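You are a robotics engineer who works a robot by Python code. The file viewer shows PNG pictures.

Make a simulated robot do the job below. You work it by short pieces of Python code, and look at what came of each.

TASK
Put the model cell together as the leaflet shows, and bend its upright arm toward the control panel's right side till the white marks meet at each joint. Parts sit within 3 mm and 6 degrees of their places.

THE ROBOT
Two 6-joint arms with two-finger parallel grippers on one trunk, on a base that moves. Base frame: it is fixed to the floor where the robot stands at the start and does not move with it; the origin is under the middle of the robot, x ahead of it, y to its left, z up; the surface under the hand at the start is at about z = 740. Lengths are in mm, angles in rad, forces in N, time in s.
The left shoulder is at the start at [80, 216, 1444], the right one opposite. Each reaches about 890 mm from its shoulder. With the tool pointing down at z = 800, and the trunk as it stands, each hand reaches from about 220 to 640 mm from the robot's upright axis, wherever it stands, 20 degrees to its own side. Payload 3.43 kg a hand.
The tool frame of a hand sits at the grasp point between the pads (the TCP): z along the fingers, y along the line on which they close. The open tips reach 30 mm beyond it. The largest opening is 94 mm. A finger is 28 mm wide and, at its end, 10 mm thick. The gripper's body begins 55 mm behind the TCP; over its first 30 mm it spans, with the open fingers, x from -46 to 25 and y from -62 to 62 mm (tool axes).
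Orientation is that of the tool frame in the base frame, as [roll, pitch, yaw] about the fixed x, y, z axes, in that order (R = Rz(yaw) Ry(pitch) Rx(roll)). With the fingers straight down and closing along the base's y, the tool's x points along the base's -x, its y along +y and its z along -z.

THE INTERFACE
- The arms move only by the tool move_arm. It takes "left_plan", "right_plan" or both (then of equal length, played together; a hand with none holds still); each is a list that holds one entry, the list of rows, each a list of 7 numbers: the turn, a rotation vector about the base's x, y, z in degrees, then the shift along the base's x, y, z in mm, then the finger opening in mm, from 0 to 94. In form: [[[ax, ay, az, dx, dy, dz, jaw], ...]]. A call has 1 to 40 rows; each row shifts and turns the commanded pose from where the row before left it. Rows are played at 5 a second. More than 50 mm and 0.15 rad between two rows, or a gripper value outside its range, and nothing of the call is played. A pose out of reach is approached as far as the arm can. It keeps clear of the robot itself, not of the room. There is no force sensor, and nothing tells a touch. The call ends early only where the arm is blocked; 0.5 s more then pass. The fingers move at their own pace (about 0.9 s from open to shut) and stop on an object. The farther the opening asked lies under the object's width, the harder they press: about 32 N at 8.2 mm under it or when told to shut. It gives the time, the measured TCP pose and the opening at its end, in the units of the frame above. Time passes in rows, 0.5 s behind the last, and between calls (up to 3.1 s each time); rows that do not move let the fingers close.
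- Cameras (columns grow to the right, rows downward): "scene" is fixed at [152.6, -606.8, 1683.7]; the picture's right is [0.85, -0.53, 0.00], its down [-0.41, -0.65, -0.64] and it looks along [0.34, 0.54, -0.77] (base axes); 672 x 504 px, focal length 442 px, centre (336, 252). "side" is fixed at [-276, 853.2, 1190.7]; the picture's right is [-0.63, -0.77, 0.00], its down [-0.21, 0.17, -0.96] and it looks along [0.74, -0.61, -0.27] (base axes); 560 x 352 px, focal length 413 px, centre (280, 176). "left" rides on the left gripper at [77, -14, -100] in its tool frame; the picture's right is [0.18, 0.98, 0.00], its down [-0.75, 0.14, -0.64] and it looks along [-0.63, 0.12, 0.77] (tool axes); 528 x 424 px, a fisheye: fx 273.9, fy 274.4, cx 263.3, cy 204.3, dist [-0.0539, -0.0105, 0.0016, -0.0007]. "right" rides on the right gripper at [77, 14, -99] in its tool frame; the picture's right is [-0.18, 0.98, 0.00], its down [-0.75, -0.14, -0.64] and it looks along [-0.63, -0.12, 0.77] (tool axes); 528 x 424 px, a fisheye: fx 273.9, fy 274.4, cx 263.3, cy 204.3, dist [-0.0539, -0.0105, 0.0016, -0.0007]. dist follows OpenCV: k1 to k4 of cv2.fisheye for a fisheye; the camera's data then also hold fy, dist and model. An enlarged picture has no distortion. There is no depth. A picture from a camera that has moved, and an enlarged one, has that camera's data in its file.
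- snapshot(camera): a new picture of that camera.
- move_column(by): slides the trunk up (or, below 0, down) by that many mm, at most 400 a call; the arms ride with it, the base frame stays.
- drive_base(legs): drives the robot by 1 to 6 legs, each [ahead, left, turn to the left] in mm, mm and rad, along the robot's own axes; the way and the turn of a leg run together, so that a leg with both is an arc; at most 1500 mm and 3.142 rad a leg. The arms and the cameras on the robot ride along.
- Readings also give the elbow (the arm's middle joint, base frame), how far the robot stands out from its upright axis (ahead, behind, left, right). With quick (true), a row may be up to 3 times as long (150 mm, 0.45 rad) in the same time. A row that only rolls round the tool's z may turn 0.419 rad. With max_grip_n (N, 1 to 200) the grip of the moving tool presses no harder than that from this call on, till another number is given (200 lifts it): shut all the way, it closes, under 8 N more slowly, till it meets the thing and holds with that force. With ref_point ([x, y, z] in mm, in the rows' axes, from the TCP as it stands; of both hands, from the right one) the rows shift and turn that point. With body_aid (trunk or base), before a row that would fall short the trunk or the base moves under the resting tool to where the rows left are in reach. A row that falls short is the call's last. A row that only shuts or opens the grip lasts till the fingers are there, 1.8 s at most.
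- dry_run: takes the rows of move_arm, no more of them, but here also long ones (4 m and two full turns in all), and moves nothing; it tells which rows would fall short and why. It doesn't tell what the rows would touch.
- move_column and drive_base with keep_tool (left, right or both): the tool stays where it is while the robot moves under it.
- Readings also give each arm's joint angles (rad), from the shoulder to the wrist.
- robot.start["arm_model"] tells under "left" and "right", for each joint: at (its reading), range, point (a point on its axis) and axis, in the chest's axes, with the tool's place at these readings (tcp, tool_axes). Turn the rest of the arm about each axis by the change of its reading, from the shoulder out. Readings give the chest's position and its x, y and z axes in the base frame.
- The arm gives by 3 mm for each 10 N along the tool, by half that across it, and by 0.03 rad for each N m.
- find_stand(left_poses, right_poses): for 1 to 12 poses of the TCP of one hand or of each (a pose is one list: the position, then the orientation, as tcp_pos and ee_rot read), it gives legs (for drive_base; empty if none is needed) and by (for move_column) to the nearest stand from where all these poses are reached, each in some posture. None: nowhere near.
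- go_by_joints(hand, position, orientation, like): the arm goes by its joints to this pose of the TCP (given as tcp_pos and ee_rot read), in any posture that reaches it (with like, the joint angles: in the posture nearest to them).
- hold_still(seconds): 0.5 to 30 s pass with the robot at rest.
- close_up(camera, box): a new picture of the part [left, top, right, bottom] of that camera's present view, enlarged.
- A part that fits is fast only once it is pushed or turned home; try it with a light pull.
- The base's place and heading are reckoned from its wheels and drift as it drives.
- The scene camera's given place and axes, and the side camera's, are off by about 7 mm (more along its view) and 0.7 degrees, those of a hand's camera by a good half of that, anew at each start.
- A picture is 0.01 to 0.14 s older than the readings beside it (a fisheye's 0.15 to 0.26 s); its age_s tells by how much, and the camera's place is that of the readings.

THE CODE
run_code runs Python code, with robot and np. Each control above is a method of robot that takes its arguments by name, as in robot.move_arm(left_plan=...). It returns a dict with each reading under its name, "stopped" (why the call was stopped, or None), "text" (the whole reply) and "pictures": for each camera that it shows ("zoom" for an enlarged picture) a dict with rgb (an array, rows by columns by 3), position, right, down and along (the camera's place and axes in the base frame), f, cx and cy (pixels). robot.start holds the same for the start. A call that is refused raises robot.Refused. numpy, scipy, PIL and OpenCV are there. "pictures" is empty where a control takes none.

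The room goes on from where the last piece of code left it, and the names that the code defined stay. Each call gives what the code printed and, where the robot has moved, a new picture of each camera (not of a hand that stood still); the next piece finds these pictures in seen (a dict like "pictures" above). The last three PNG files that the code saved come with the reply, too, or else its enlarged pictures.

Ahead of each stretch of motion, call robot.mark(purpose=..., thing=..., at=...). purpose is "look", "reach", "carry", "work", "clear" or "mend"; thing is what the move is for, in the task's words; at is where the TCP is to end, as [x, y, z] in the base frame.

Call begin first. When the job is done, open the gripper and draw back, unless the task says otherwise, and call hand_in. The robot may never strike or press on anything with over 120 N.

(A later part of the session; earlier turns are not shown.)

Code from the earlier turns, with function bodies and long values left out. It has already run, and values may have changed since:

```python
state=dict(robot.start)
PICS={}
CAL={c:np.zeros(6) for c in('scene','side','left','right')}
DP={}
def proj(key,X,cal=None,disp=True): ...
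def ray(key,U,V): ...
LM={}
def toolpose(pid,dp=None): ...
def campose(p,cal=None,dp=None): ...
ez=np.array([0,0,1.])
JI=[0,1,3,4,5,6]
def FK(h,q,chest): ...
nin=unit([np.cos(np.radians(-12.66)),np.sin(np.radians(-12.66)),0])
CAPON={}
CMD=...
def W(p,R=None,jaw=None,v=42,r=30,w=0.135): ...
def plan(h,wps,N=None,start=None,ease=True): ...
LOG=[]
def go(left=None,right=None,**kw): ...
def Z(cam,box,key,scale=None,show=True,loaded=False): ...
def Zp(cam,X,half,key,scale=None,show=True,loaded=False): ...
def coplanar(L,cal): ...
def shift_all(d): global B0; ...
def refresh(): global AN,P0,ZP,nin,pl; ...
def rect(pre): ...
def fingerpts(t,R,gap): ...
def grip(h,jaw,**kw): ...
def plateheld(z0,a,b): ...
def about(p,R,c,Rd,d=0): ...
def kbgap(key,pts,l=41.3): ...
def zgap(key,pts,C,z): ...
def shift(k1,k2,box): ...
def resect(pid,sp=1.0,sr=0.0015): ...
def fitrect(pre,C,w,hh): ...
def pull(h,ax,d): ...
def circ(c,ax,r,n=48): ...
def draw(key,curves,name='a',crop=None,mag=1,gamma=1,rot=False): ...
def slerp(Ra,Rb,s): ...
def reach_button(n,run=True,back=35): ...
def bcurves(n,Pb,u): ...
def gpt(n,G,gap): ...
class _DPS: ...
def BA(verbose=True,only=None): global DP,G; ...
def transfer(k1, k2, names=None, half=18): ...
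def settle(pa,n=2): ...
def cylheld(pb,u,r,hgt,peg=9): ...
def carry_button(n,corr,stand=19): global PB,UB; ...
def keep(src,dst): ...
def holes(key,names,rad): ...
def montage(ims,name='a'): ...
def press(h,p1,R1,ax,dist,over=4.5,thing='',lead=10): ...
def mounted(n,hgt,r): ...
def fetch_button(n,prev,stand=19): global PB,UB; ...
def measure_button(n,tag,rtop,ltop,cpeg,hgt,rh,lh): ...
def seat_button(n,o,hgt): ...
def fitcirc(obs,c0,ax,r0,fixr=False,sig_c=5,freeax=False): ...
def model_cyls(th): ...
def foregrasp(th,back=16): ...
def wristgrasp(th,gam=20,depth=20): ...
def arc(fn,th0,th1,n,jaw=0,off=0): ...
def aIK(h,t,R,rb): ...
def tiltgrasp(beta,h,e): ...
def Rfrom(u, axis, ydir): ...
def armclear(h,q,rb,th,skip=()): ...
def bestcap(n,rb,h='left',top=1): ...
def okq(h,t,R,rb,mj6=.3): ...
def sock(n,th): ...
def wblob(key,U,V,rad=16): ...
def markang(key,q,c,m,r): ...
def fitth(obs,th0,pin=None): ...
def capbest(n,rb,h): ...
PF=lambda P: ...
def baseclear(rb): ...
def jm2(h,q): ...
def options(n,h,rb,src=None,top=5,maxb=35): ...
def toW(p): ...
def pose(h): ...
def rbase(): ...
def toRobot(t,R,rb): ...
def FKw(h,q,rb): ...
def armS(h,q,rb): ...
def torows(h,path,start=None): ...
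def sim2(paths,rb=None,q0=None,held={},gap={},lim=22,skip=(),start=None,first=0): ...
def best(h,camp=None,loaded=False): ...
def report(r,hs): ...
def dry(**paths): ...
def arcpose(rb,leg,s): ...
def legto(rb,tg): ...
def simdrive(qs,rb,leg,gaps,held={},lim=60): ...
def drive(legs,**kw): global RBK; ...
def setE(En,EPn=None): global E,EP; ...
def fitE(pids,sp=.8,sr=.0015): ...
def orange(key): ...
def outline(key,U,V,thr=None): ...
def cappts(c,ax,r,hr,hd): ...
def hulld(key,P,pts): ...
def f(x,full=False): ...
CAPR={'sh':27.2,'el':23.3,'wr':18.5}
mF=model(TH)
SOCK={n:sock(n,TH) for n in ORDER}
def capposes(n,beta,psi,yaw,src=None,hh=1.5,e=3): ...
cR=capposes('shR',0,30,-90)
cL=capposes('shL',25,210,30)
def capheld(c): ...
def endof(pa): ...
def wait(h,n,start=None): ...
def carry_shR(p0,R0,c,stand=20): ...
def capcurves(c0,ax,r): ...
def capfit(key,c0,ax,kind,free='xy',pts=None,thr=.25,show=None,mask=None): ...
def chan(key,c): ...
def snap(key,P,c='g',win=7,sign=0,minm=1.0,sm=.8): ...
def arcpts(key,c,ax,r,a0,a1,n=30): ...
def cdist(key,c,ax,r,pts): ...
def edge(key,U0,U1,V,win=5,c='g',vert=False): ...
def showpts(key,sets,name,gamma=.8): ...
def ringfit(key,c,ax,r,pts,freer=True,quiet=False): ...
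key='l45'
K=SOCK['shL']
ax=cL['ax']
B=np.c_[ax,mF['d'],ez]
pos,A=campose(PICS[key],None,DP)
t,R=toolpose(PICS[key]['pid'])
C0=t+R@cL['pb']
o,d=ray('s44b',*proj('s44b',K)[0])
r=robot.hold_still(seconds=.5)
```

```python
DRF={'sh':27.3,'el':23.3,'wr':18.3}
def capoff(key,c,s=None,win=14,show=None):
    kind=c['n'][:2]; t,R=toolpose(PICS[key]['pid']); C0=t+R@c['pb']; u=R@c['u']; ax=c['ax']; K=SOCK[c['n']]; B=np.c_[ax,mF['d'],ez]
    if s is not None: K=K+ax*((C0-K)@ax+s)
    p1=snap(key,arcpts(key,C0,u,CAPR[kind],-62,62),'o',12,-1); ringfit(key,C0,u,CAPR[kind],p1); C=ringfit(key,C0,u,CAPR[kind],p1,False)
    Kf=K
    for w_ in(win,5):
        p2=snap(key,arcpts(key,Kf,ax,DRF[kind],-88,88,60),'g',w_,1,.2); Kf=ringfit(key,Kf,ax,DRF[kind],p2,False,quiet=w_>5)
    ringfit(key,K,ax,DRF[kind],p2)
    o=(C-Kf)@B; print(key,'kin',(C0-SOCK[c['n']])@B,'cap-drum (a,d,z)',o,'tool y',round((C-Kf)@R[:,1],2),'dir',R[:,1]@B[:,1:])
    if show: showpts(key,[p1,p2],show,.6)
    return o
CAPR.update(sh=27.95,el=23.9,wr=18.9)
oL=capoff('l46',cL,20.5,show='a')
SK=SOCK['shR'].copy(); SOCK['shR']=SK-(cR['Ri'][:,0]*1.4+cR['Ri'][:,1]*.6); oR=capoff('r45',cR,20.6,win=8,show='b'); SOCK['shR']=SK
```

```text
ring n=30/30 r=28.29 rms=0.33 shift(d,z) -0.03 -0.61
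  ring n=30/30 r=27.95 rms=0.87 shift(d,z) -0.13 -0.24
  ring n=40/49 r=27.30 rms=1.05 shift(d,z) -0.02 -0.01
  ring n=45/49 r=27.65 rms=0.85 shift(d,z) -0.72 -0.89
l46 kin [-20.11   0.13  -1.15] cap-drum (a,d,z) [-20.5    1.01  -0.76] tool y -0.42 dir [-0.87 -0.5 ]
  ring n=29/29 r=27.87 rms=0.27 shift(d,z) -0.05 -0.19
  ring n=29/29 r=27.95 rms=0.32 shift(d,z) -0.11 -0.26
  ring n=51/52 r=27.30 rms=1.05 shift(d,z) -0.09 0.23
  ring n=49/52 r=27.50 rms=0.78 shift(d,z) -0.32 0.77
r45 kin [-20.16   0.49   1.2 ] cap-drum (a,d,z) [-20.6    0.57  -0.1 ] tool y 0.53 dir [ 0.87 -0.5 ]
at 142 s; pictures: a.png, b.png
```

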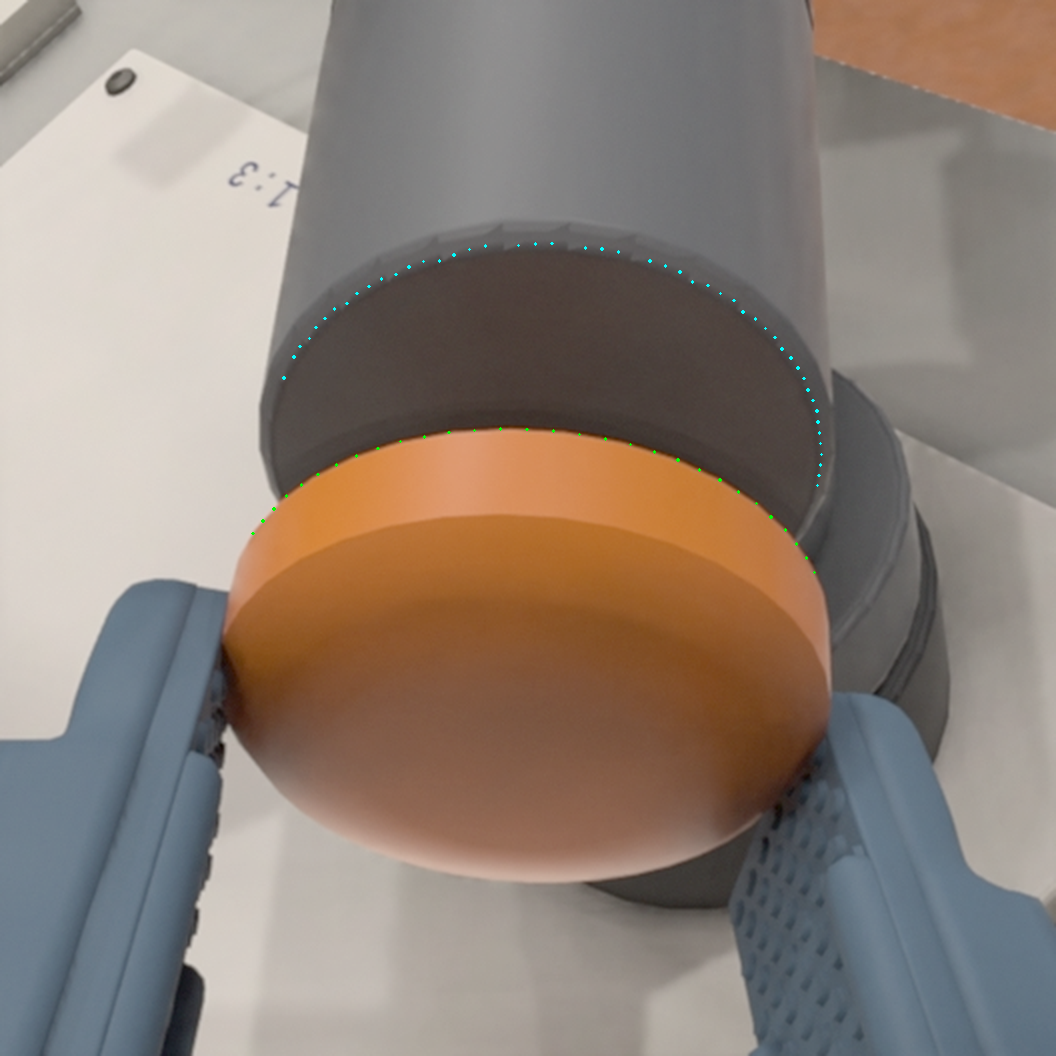

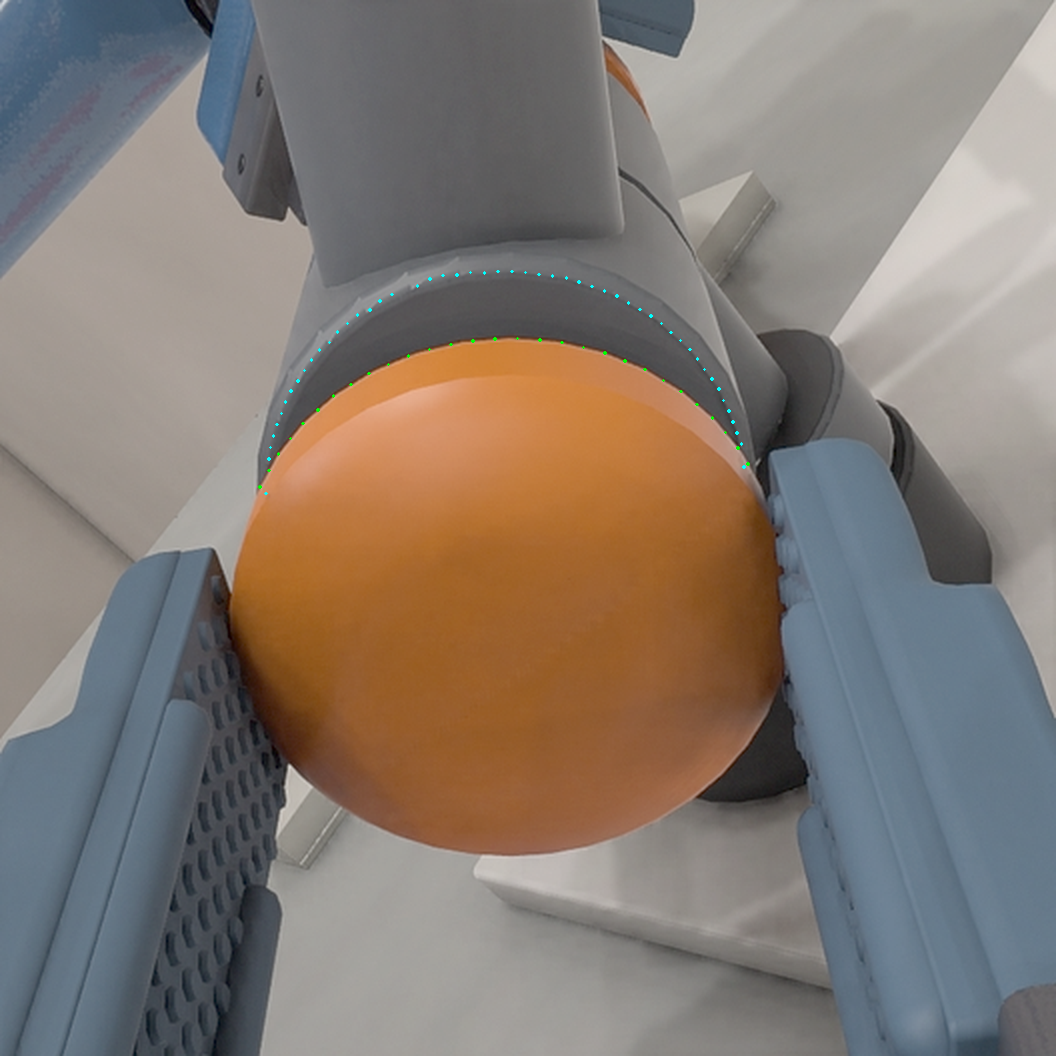

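```python
def press2(job,over=4.5,thing='',lead=10,stop=None):
    pa={}; t0={}
    for h,(c,o,dist) in job.items():
        p,R,_=CMD[h]; p1=p-mF['d']*o[0]-ez*o[1]; ax=c['ax']
        pa[h]=[W(p1+ax*max(dist-lead,2),R,v=7,r=1.5),W(p1+ax*(dist+over),v=4)]; t0[h]=pose(h)[0]; at=p1+ax*dist
    n=max(len(plan(h,pa[h])) for h in pa); pa={h:settle(plan(h,pa[h],N=n),1) for h in pa}
    robot.mark(purpose='work',thing=thing,at=at.tolist()); go(**pa); out={}
    for h,(c,o,dist) in job.items():
        out[h]=(pose(h)[0]-t0[h])@c['ax']-dist; print(h,'travel-dist',round(out[h],1))
    return out
res=press2({'left':(cL,(.5,.2),20.5),'right':(cR,(.55,.3),20.6)},thing='large caps')
Zp('side',mF['S'],56,'s47',show=False); draw('s47',[],'a')
```

```text
left t= 143.0 tcp [434.17 369.82 841.3 ] err [ 2.09  3.74 -1.14] tool-frame [-2.41  1.11 -3.56] rot [0.17 0.22 0.04] gap 53.6 fk [ 3.03  4.06 -1.72] zc 1277.4
right t= 143.0 tcp [330.72 232.08 839.9 ] err [-3.64 -4.63  1.21] tool-frame [ 1.01 -0.66 -5.89] rot [ 0.07 -0.33  0.02] gap 53.8 fk [-2.41 -3.68  0.17] zc 1277.4
left travel-dist 0.1
right travel-dist -1.8
at 143 s; pictures: scene, right, left, side, a.png
```

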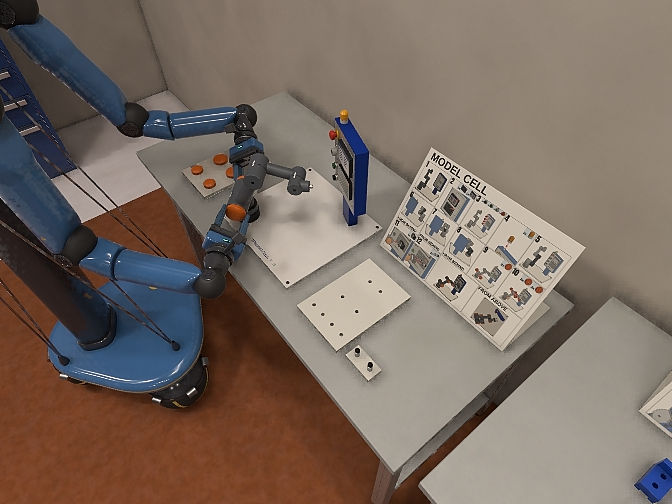

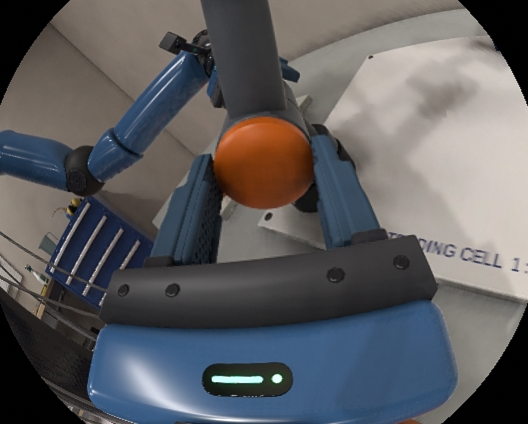

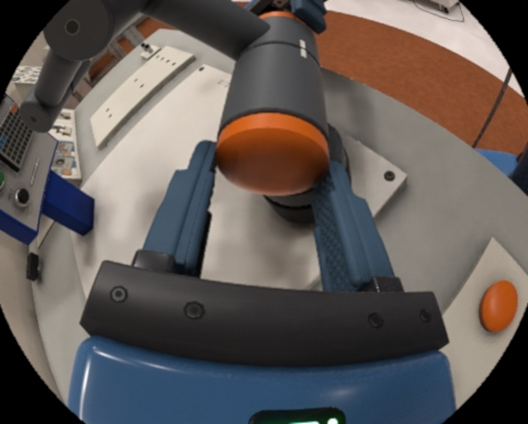

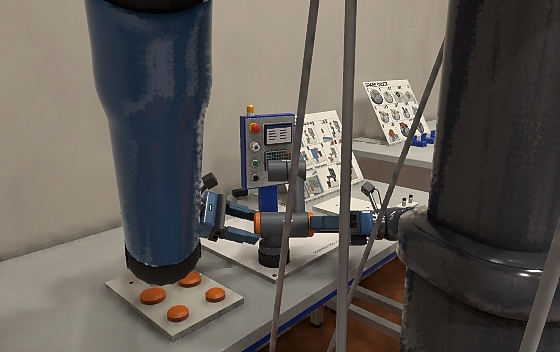

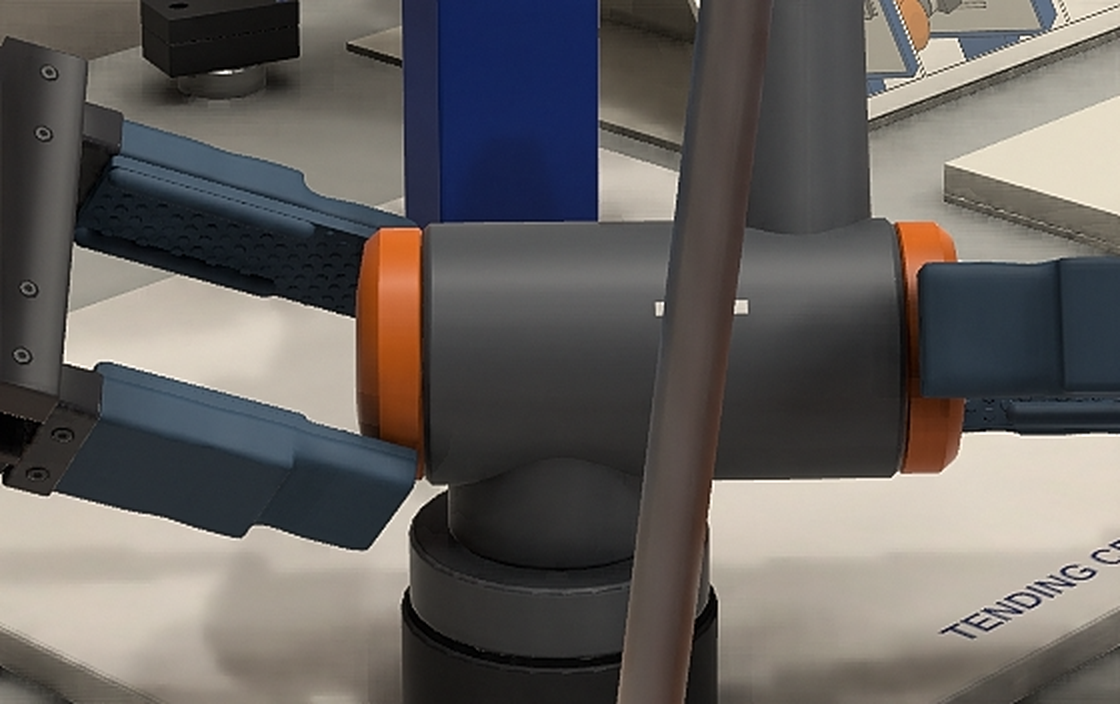

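```python
def pull2(job,thing):
    pa={h:plan(h,[W(CMD[h][0]-c['ax']*d,v=5)],N=2) for h,(c,d) in job.items()}; t0={h:pose(h)[0] for h in job}
    h=list(job)[0]; robot.mark(purpose='work',thing=thing,at=t0[h].tolist()); go(**{h:settle(p,1) for h,p in pa.items()})
    for h,(c,d) in job.items(): print(h,'moved in pull',round((pose(h)[0]-t0[h])@c['ax'],2))
pull2({'left':(cL,6.6),'right':(cR,7.4)},'large caps')
Zp('side',mF['S'],56,'s48',show=False); draw('s48',[],'a')
print('caps moved px',shift('s47','s48',(365,250,420,420)),shift('s47','s48',(895,405,950,480)))
CAPON.update(shL=True,shR=True); rb=rbase()
for n in('elR','elL'):
    for o in options(n,'left' if n[-1]=='L' else 'right',rb,top=8): print(n,*o)
print({h:np.array(state[h+'_joint angles'])[JI] for h in CMD})
```

```text
left t= 143.8 tcp [436.97 370.83 841.6 ] err [ 0.87 -0.49 -0.84] tool-frame [-1.17 -0.44  0.39] rot [ 0.12  0.33 -0.55] gap 53.6 fk [ 0.59 -0.26 -1.66] zc 1277.4
right t= 143.8 tcp [330.02 230.68 839.6 ] err [ 0.17 -0.16  0.91] tool-frame [ 0.9  -0.25 -0.03] rot [-0.02 -0.26  0.05] gap 53.8 fk [-0.04  0.97 -0.31] zc 1277.4
left moved in pull -2.5
right moved in pull -1.54
caps moved px [-7.67 -0.21] [-0.43 -0.1 ]
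elR 3.51 15 180 70 26 0.3 [0.43, 0.1, 1.51, 1.83, -1.59, -1.52] [-0.63, 0.39, 1.38, 0.2, -1.6, -0.83]
elR 3.57 0 30 -110 29 0.18 [0.44, 0.1, 1.67, 1.58, -1.62, 2.3] [-0.7, 0.5, 1.23, 0.0, -1.72, 2.36]
elR 3.57 0 180 100 22 0.18 [0.44, 0.1, 1.67, 1.58, -1.62, -1.37] [-0.7, 0.5, 1.23, -0.0, -1.72, -1.31]
elR 3.58 0 0 -80 22 0.18 [0.44, 0.1, 1.67, 1.58, -1.62, 1.77] [-0.7, 0.5, 1.23, 0.0, -1.72, 1.84]
elR 3.58 0 45 -130 26 0.18 [0.44, 0.1, 1.67, 1.58, -1.62, 2.56] [-0.7, 0.5, 1.23, 0.0, -1.72, 2.71]
elR 3.58 0 210 70 29 0.18 [0.44, 0.1, 1.67, 1.58, -1.62, -0.84] [-0.7, 0.5, 1.23, -0.0, -1.72, -0.78]
elR 3.59 0 15 -100 26 0.18 [0.44, 0.1, 1.67, 1.58, -1.62, 2.04] [-0.7, 0.5, 1.23, 0.0, -1.72, 2.18]
elR 3.59 0 195 80 26 0.18 [0.44, 0.1, 1.67, 1.58, -1.62, -1.11] [-0.7, 0.5, 1.23, -0.0, -1.72, -0.96]
elL 3.8 15 270 -20 32 0.24 [-0.13, 0.51, 1.08, 1.57, -1.58, 0.02] [-0.03, -0.08, 1.99, 0.01, -1.65, -0.05]
elL 3.84 15 255 -10 32 0.24 [-0.13, 0.51, 1.12, 1.5, -1.59, 0.31] [-0.06, -0.08, 1.99, -0.04, -1.65, 0.14]
elL 3.86 15 285 -30 27 0.24 [-0.13, 0.52, 1.02, 1.64, -1.59, -0.28] [-0.01, -0.07, 1.99, 0.07, -1.66, -0.24]
elL 3.92 15 240 -10 31 0.24 [-0.13, 0.53, 1.13, 1.44, -1.62, 0.59] [-0.06, -0.08, 1.99, -0.04, -1.65, 0.14]
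elL 4.03 15 225 0 27 0.23 [-0.14, 0.55, 1.12, 1.39, -1.66, 0.85] [-0.09, -0.07, 1.98, -0.09, -1.66, 0.33]
elL 4.04 15 300 -40 23 0.22 [-0.13, 0.55, 0.93, 1.7, -1.62, -0.59] [0.02, -0.07, 1.98, 0.12, -1.67, -0.43]
elL 4.17 25 225 30 29 0.27 [-0.15, 0.46, 1.35, 1.26, -1.58, 0.99] [-0.25, -0.09, 1.97, -0.37, -1.64, 0.96]
elL 4.19 15 210 0 23 0.23 [-0.14, 0.59, 1.08, 1.36, -1.71, 1.1] [-0.09, -0.07, 1.98, -0.09, -1.66, 0.33]
{'left': array([-0.08,  0.35,  1.23,  1.2 , -1.66,  0.98]), 'right': array([ 0.46, -0.04,  1.49,  1.56, -1.64,  1.97])}
at 144 s; pictures: scene, side, a.png
```

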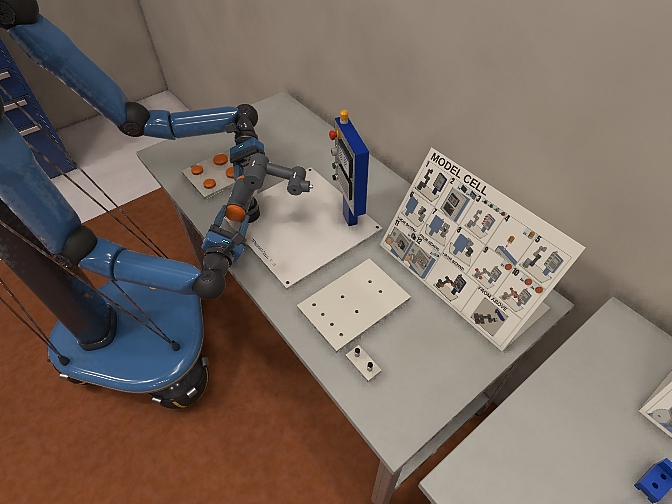

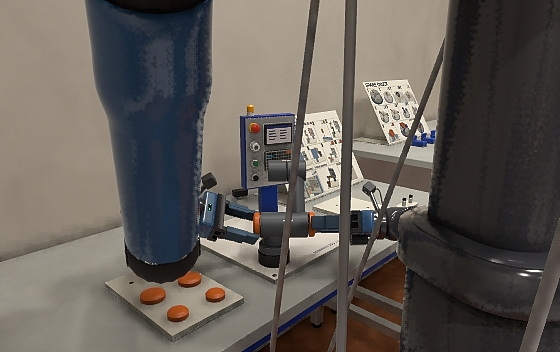

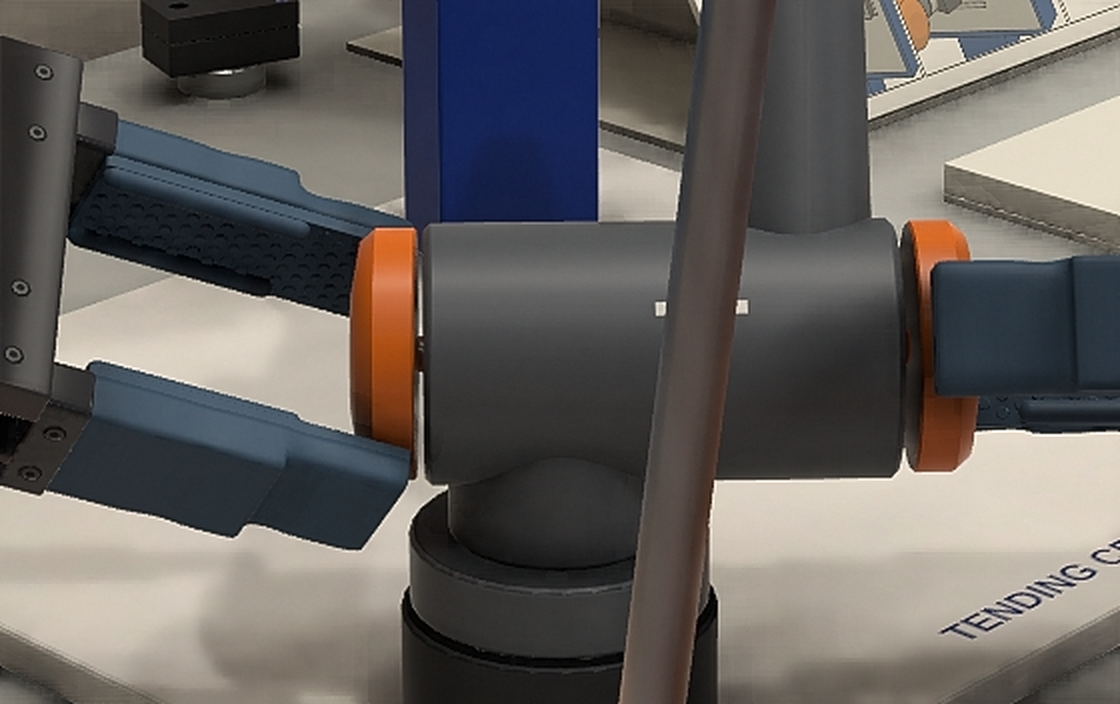

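```python
Z('scene',[465,240,555,308],'cl9',show=False); draw('cl9',[],'a',mag=1.3)
Z('scene',[385,195,475,285],'cl11',show=False); draw('cl11',[],'b',mag=1.3)
print([k for k in PICS])
```

```text
['s_plate', 's_caps', 's_parts', 'c_panel', 'c_parts', 'c_parts2', 'r0_a', 'l0_a', 'l0_b', 'c_arm', 's_panel', 'c_plate', 'l0_g', 'r0_g', 'c_rg', 's_lg', 'c_lg', 'c_arm2', 's_base', 'c_top', 'c_all', 's_all', 's_body', 'c0', 's0', 'c_leaf', 'r1', 'l1', 'r2', 's2', 'c2', 'r3', 'l3', 'c3', 'l4', 'c4', 'l5', 'c5', 'c6', 'r7', 'r8', 'l8', 'c8', 'c9', 'rp', 'r10', 's10', 'r10b', 'r10c', 'r11', 's11', 'ri', 'li', 'ci', 'r12', 'l12', 'c12', 'c13', 'c14', 'l14', 'r15', 'l15', 'c15', 'r16', 'l16', 'c16', 'r17', 'l17', 'c17', 'r18', 's18', 'c18', 'r19', 'l19', 'c19', 'l20', 'c20', 'r20', 'l21', 'c21', 'r22', 's22', 'c22', 'c23', 's23', 'c24', 'l24', 'c25', 'r26', 'c27', 'r27', 'c28', 's28', 'l28', 's29', 'c29', 'l29', 'a', 'b', 'c', 'c30', 'l30', 'r31', 'l31', 'r31b', 'r40', 'r40b', 'l40', 's40', 'c40', 'r41', 'r41w', 'r42', 'r43', 'l43', 'c43', 'l43b', 's43', 'l44', 's44', 'c44', 's44b', 'r45', 'l45', 'l45b', 'c45', 'l46', 's46', 'c46', 's47', 's48', 'cl9', 'cl11']
at 144 s; pictures: a.png, b.png
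```

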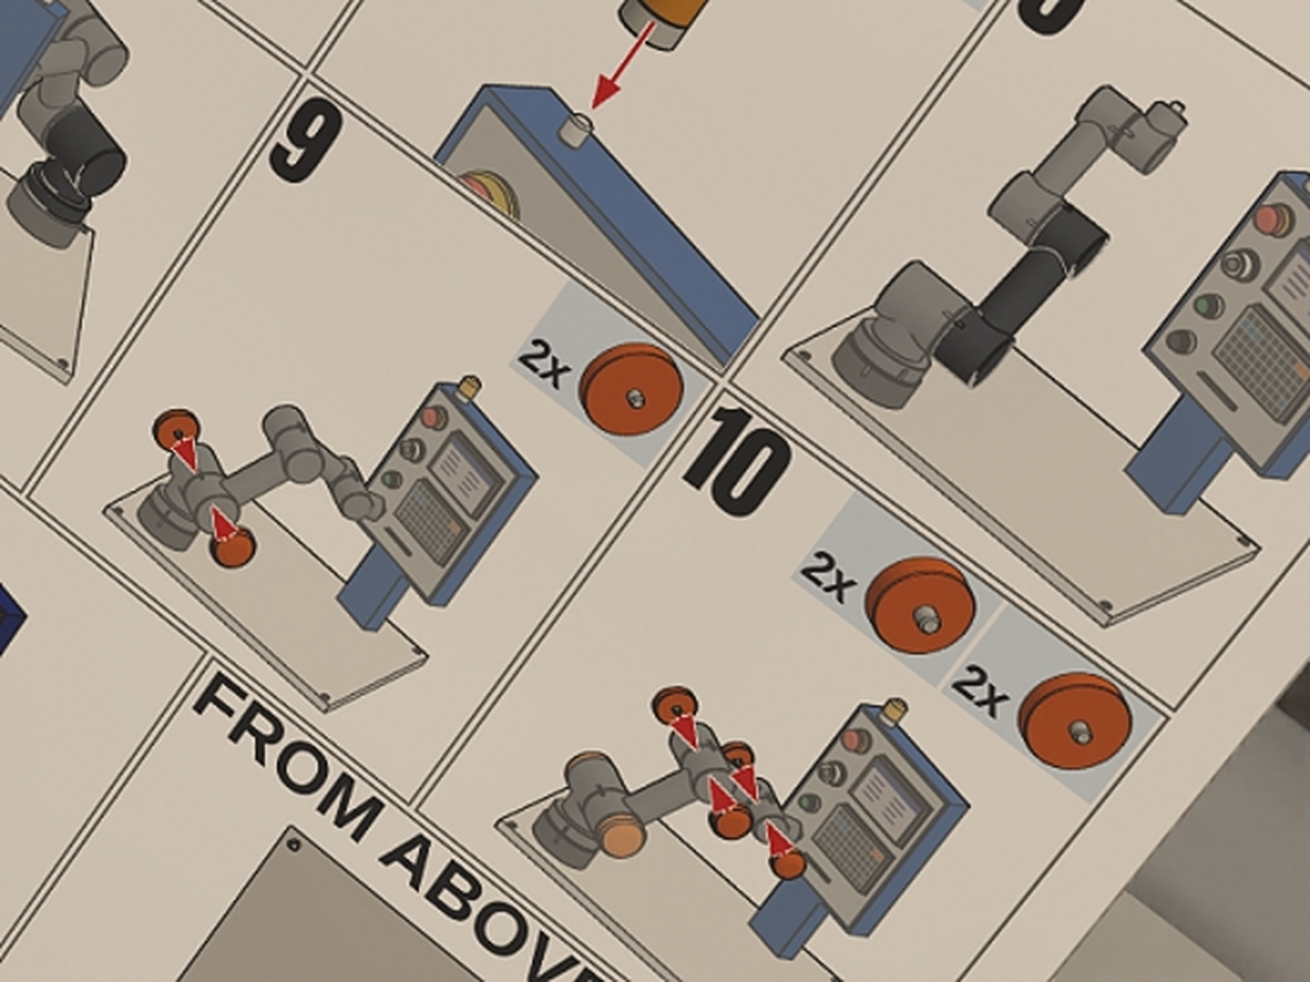

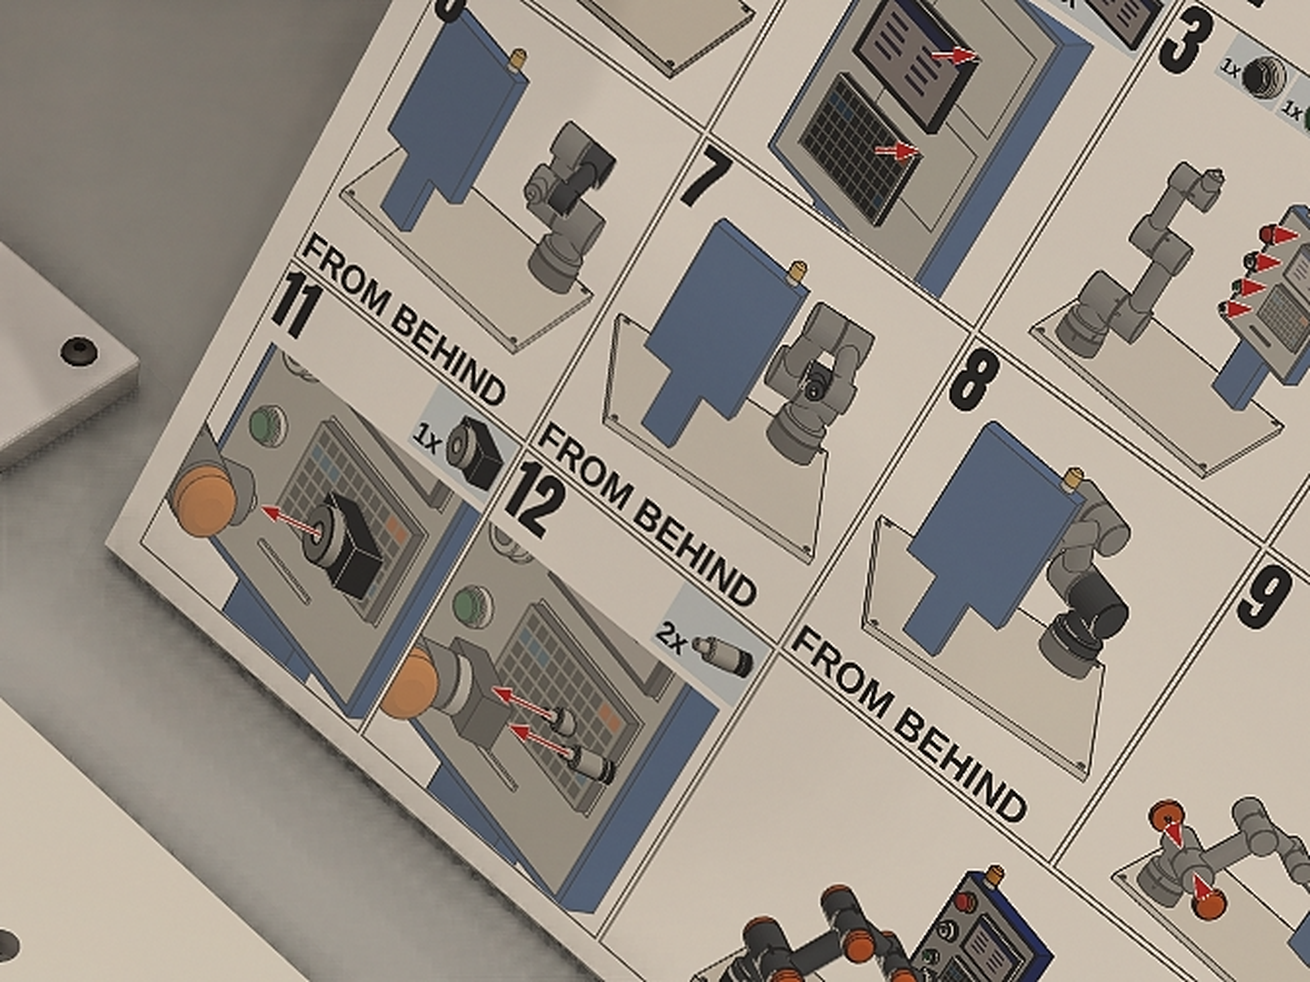

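```python
pa={'left':plan('left',[W(CMD['left'][0]+cL['ax']*(2.1+7.5),v=4)],N=3),'right':plan('right',[W(CMD['right'][0]+cR['ax']*(2.9+8),v=4)],N=3)}
t0={h:pose(h)[0] for h in CMD}
robot.mark(purpose='work',thing='large caps',at=cR['ti'].tolist()); go(**{h:settle(p,2) for h,p in pa.items()})
print({h:(pose(h)[0]-t0[h])@c['ax'] for h,c in(('left',cL),('right',cR))})
Zp('side',mF['S'],56,'s49',show=False)
print('vs first press',shift('s47','s49',(365,250,412,420)),shift('s47','s49',(925,405,975,480)),'finger',shift('s47','s49',(200,400,400,540)),shift('s47','s49',(930,280,1100,390)))
montage([draw(k,[],None,crop=(340,200,480,500),mag=2.5) for k in('s47','s49')]+[draw(k,[],None,crop=(850,200,990,500),mag=2.5) for k in('s47','s49')])
```

```text
left t= 144.9 tcp [434.28 369.42 841.2 ] err [ 4.02  5.72 -1.24] tool-frame [-3.8   0.88 -5.94] rot [0.32 0.12 0.09] gap 53.6 fk [ 5.4   6.38 -1.19] zc 1277.4
right t= 144.9 tcp [331.71 234.18 839.1 ] err [-4.77 -5.31  0.41] tool-frame [ 0.07 -0.69 -7.12] rot [ 0.01 -0.35  0.2 ] gap 53.8 fk [-4.6  -5.53  0.37] zc 1277.4
{'left': np.float64(2.7572644553137127), 'right': np.float64(3.8098504304217804)}
vs first press [ 1.93 -0.1 ] [-1.93 -0.94] finger [ 1.97 -0.56] [-2.06 -0.02]
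at 145 s; pictures: scene, side, a.png
```

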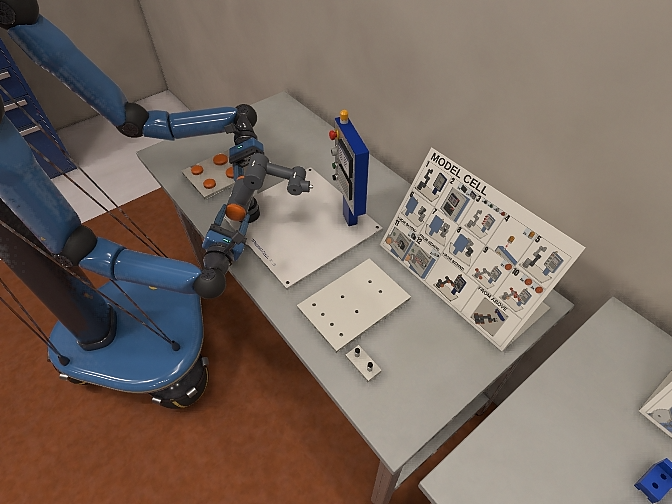

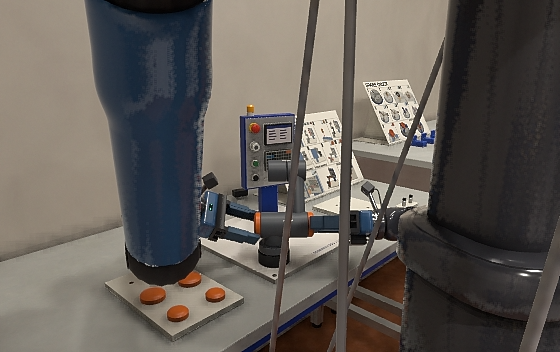

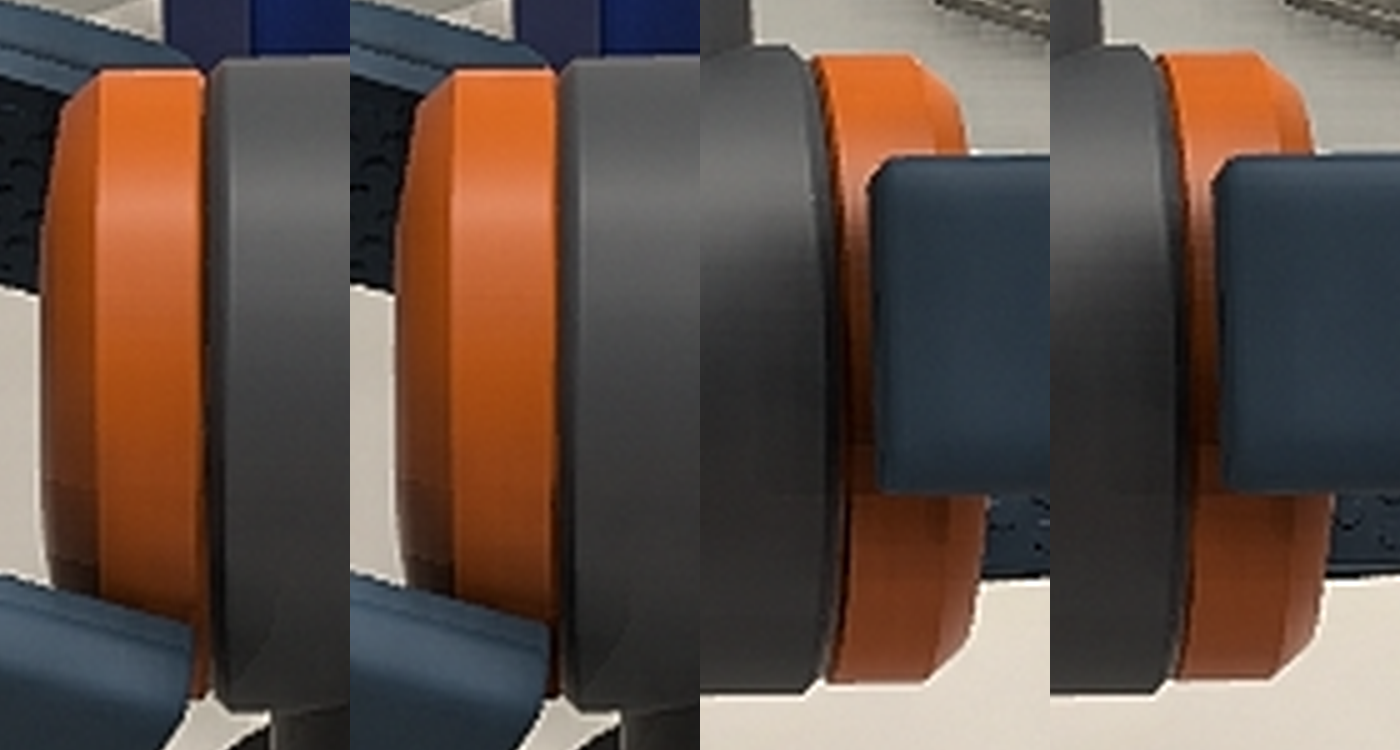

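```python
pull2({'left':(cL,7.5+1.5),'right':(cR,8+1.4)},'large caps')
Zp('side',mF['S'],56,'s50',show=False)
print('caps moved px',shift('s49','s50',(365,250,412,420)),shift('s49','s50',(925,405,975,480)))
montage([draw(k,[],None,crop=(340,200,480,500),mag=2.5) for k in('s49','s50')]+[draw(k,[],None,crop=(850,200,990,500),mag=2.5) for k in('s49','s50')])
prev=None
for h,tm,t,R,p,Q,q,ch,g in LOG:
    if h!='right' or tm>100: continue
    if prev is not None and np.linalg.norm(p-prev[1])<32 and g<90 and (t[2]>860):
        ax=nin if t[2]<1050 else -ez; f=FK(h,q,np.array([0,0,ch[2]]))[0]
        print(tm,'cmd step',round((p-prev[1])@ax,1),'moved',round((t-prev[0])@ax,1),'fk moved',round((f-prev[2])@ax,1),'err',round((t-p)@ax,1),round((f-p)@ax,1),'gap',g,'tool tilt',round(np.degrees(np.arccos(R[:,2]@ax))))
    prev=(t,p,FK(h,q,np.array([0,0,ch[2]]))[0])
```

```text
left t= 146.0 tcp [435.57 371.42 841.  ] err [-0.16  0.58 -1.44] tool-frame [-1.07  1.14  0.1 ] rot [ 0.3   0.29 -0.6 ] gap 53.6 fk [ 0.57  0.29 -1.92] zc 1277.5
right t= 146.0 tcp [330.52 232.98 838.6 ] err [-0.25  0.95 -0.09] tool-frame [-0.47 -0.63  0.6 ] rot [ 0.48 -0.07 -0.31] gap 53.8 fk [ 0.41  1.28 -0.52] zc 1277.5
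left moved in pull -2.38
right moved in pull -1.68
caps moved px [-7.61  1.04] [4.51 3.37]
13.3 cmd step 19.5 moved 18.4 fk moved 20.3 err -0.8 -0.5 gap 83.0 tool tilt 0
14.1 cmd step 8.5 moved 4.7 fk moved 4.8 err -4.6 -4.3 gap 83.0 tool tilt 0
14.7 cmd step -7.0 moved 0.0 fk moved -2.2 err 2.4 0.6 gap 82.8 tool tilt 0
26.4 cmd step 24.7 moved 21.3 fk moved 21.5 err -4.8 -4.0 gap 82.5 tool tilt 0
27.1 cmd step -7.3 moved -0.1 fk moved -2.9 err 2.4 0.4 gap 82.5 tool tilt 0
39.4 cmd step 22.4 moved 18.0 fk moved 20.0 err -3.0 -2.0 gap 18.2 tool tilt 21
40.0 cmd step -6.3 moved -0.0 fk moved -3.4 err 3.3 0.9 gap 18.2 tool tilt 21
41.0 cmd step 0.0 moved -4.8 fk moved -1.1 err -1.5 -0.3 gap 29.3 tool tilt 21
51.4 cmd step 24.0 moved 18.2 fk moved 20.7 err -4.9 -3.1 gap 18.4 tool tilt 21
52.1 cmd step -6.3 moved 0.0 fk moved -3.9 err 1.4 -0.7 gap 18.4 tool tilt 21
53.1 cmd step 0.0 moved -3.2 fk moved -0.8 err -1.8 -1.5 gap 27.3 tool tilt 21
63.3 cmd step 23.1 moved 18.7 fk moved 21.6 err -4.3 -2.4 gap 20.7 tool tilt 21
63.9 cmd step -6.3 moved 0.0 fk moved -3.0 err 2.0 0.9 gap 20.7 tool tilt 21
64.7 cmd step 0.0 moved -1.9 fk moved -1.8 err 0.1 -0.9 gap 31.5 tool tilt 21
75.4 cmd step 22.7 moved 17.1 fk moved 20.0 err -4.9 -2.5 gap 22.5 tool tilt 21
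76.1 cmd step -6.3 moved -0.1 fk moved -3.7 err 1.2 0.1 gap 22.5 tool tilt 21
76.9 cmd step 0.0 moved -1.9 fk moved -0.4 err -0.7 -0.3 gap 34.6 tool tilt 21
88.7 cmd step 25.0 moved 21.0 fk moved 17.9 err -4.2 -7.1 gap 18.6 tool tilt 30
89.3 cmd step -6.3 moved 0.0 fk moved 1.8 err 2.1 1.0 gap 18.6 tool tilt 30
90.3 cmd step 0.0 moved -2.5 fk moved -0.3 err -0.4 0.7 gap 33.5 tool tilt 30
98.1 cmd step 0.0 moved 0.1 fk moved 1.0 err -0.3 -0.2 gap 29.7 tool tilt 110
at 146 s; pictures: scene, side, a.png
```

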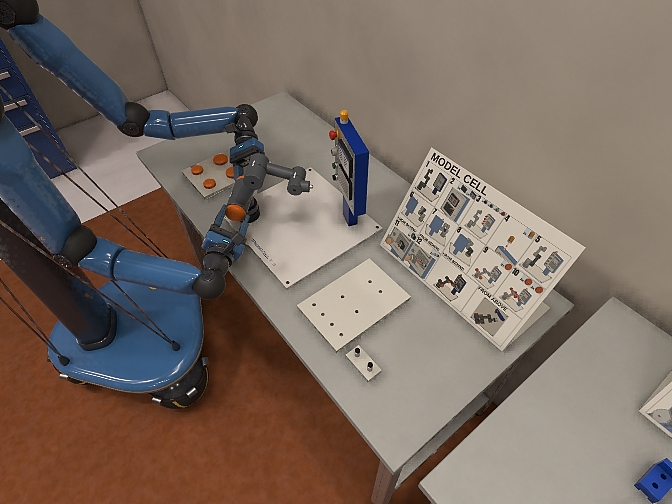

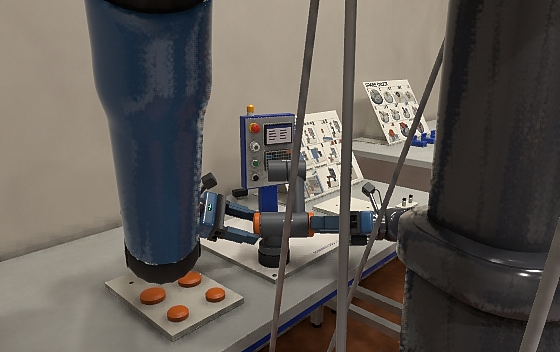

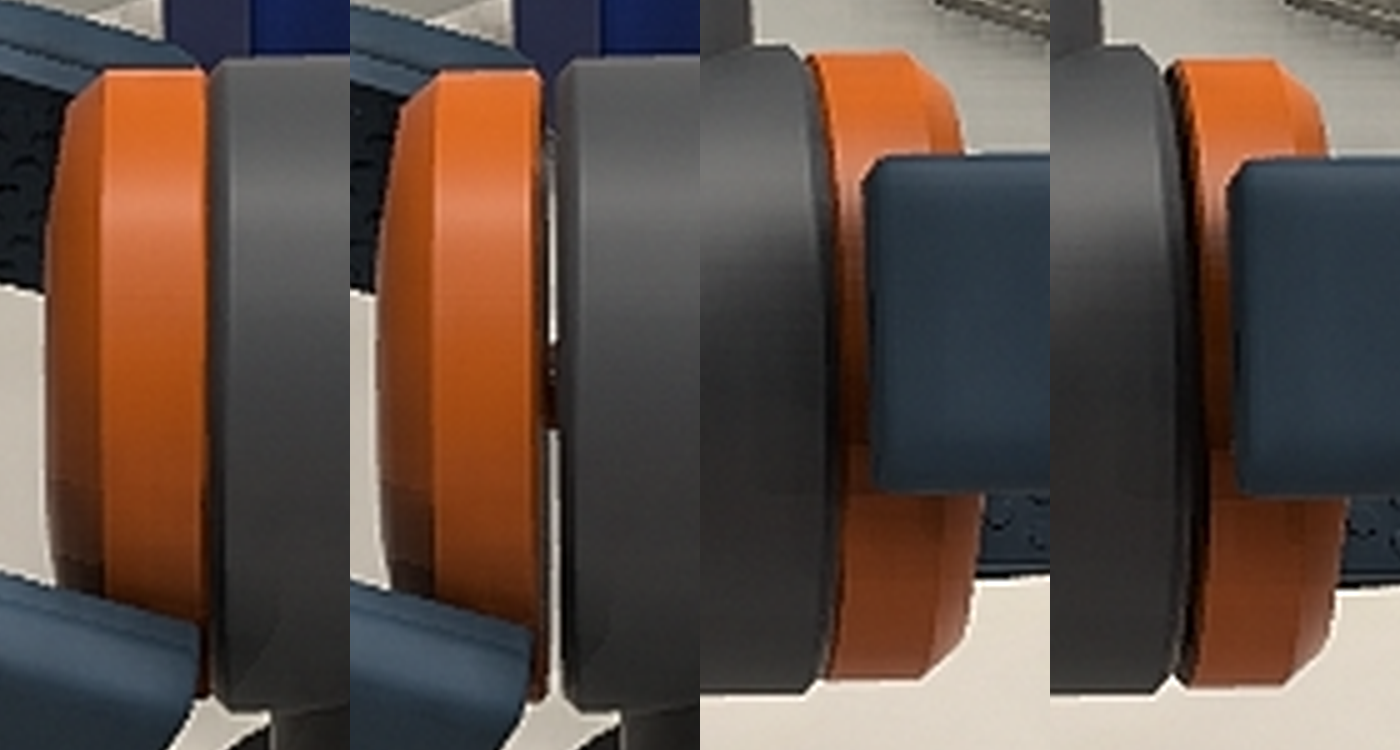

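```python
for k in('s44','s47','s48','s49','s50'):
    print(k,end=' ')
    im=chan(k,'o'); s=2
    # left cap: outer dome silhouette and base edge ; right cap: dome silhouette
    def cross(V0,V1,U0,U1):
        pr=im[V0//2:V1//2].mean(0); u=np.arange(len(pr))*2+1.; m=(u>U0)&(u<U1); pr,u=pr[m],u[m]; th=(pr.max()+np.median(pr[[0,1,-1,-2]]))/2*.8; i=np.where(pr>th)[0]; a,b=i[0],i[-1]
        return round(u[a]-2*(pr[a]-th)/(pr[a]-pr[a-1]),2),round(u[b]+2*(pr[b]-th)/(pr[b]-pr[b+1]),2)
    print('L',cross(270,300,240,440),'R',cross(425,445,895,1075),'R top',cross(228,250,880,1075))
print(edge('s44',270,300,423,vert=True),edge('s44',425,445,903,vert=True))
print({h:(CMD[h][0]+CMD[h][1]@c['pb']-SOCK[c['n']])@np.c_[c['ax'],mF['d'],ez] for h,c in(('left',cL),('right',cR))})
```

```text
s44 L (np.float64(268.0), np.float64(331.27)) R (np.float64(993.19), np.float64(1049.83)) R top (np.float64(987.26), np.float64(1040.63))
s47 L (np.float64(359.13), np.float64(422.05)) R (np.float64(907.62), np.float64(961.83)) R top (np.float64(899.2), np.float64(951.93))
s48 L (np.float64(353.61), np.float64(414.73)) R (np.float64(919.5), np.float64(974.89)) R top (np.float64(912.74), np.float64(965.8))
s49 L (np.float64(361.16), np.float64(423.88)) R (np.float64(905.05), np.float64(959.94)) R top (np.float64(897.75), np.float64(950.35))
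s50 L (np.float64(354.62), np.float64(415.64)) R (np.float64(909.64), np.float64(964.81)) R top (np.float64(903.61), np.float64(955.5))
422.21703349193024 904.2115760970174
{'left': array([-1. , -0.5, -0.2]), 'right': array([-1.8 , -0.55, -0.3 ])}
at 146 s; pictures: none, as the robot has not moved
```

```python
def capu(k):
    im=chan(k,'o')
    def cross(V0,V1,U0,U1):
        pr=im[V0//2:V1//2].mean(0); u=np.arange(len(pr))*2+1.; m=(u>U0)&(u<U1); pr,u=pr[m],u[m]; th=(pr.max()+np.median(pr[[0,1,-1,-2]]))/2*.8; i=np.where(pr>th)[0]; a,b=i[0],i[-1]
        return u[a]-2*(pr[a]-th)/(pr[a]-pr[a-1]),u[b]+2*(pr[b]-th)/(pr[b]-pr[b+1])
    return round((cross(270,300,240,440)[0]-268)/4.55,2),round((1049.83-cross(425,445,895,1075)[1])/4.45,2)
pa={'left':plan('left',[W(CMD['left'][0]+cL['ax']*(31-19),v=4)],N=4),'right':plan('right',[W(CMD['right'][0]+cR['ax']*(31.7-19.2),v=4)],N=4)}
robot.mark(purpose='work',thing='large caps',at=cR['ti'].tolist()); go(**{h:settle(p,2) for h,p in pa.items()})
Zp('side',mF['S'],56,'s51',show=False); print([(k,capu(k)) for k in('s47','s49','s51')],'finger',shift('s49','s51',(200,400,400,540)),shift('s49','s51',(930,280,1100,390)),'drum',shift('s49','s51',(430,200,640,560)))
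montage([draw(k,[],None,crop=(340,200,480,500),mag=2.5) for k in('s49','s51')]+[draw(k,[],None,crop=(850,200,990,500),mag=2.5) for k in('s49','s51')])
```

```text
left t= 147.2 tcp [434.67 369.62 840.8 ] err [ 6.24  8.31 -1.64] tool-frame [-5.64  0.91 -8.83] rot [ 0.56 -0.09  0.22] gap 53.6 fk [ 6.64  9.38 -1.9 ] zc 1277.5
right t= 147.2 tcp [331.21 234.08 837.9 ] err [-7.16 -7.87 -0.79] tool-frame [ -1.13  -0.38 -10.6 ] rot [ 0.51  0.05 -0.12] gap 53.8 fk [-5.98 -7.52 -0.71] zc 1277.5
[('s47', (np.float64(20.03), np.float64(19.78))), ('s49', (np.float64(20.47), np.float64(20.2))), ('s51', (np.float64(20.5), np.float64(20.2)))] finger [-0.16  0.28] [-0.69  1.42] drum [ 0.12 -0.02]
at 147 s; pictures: scene, side, a.png
```

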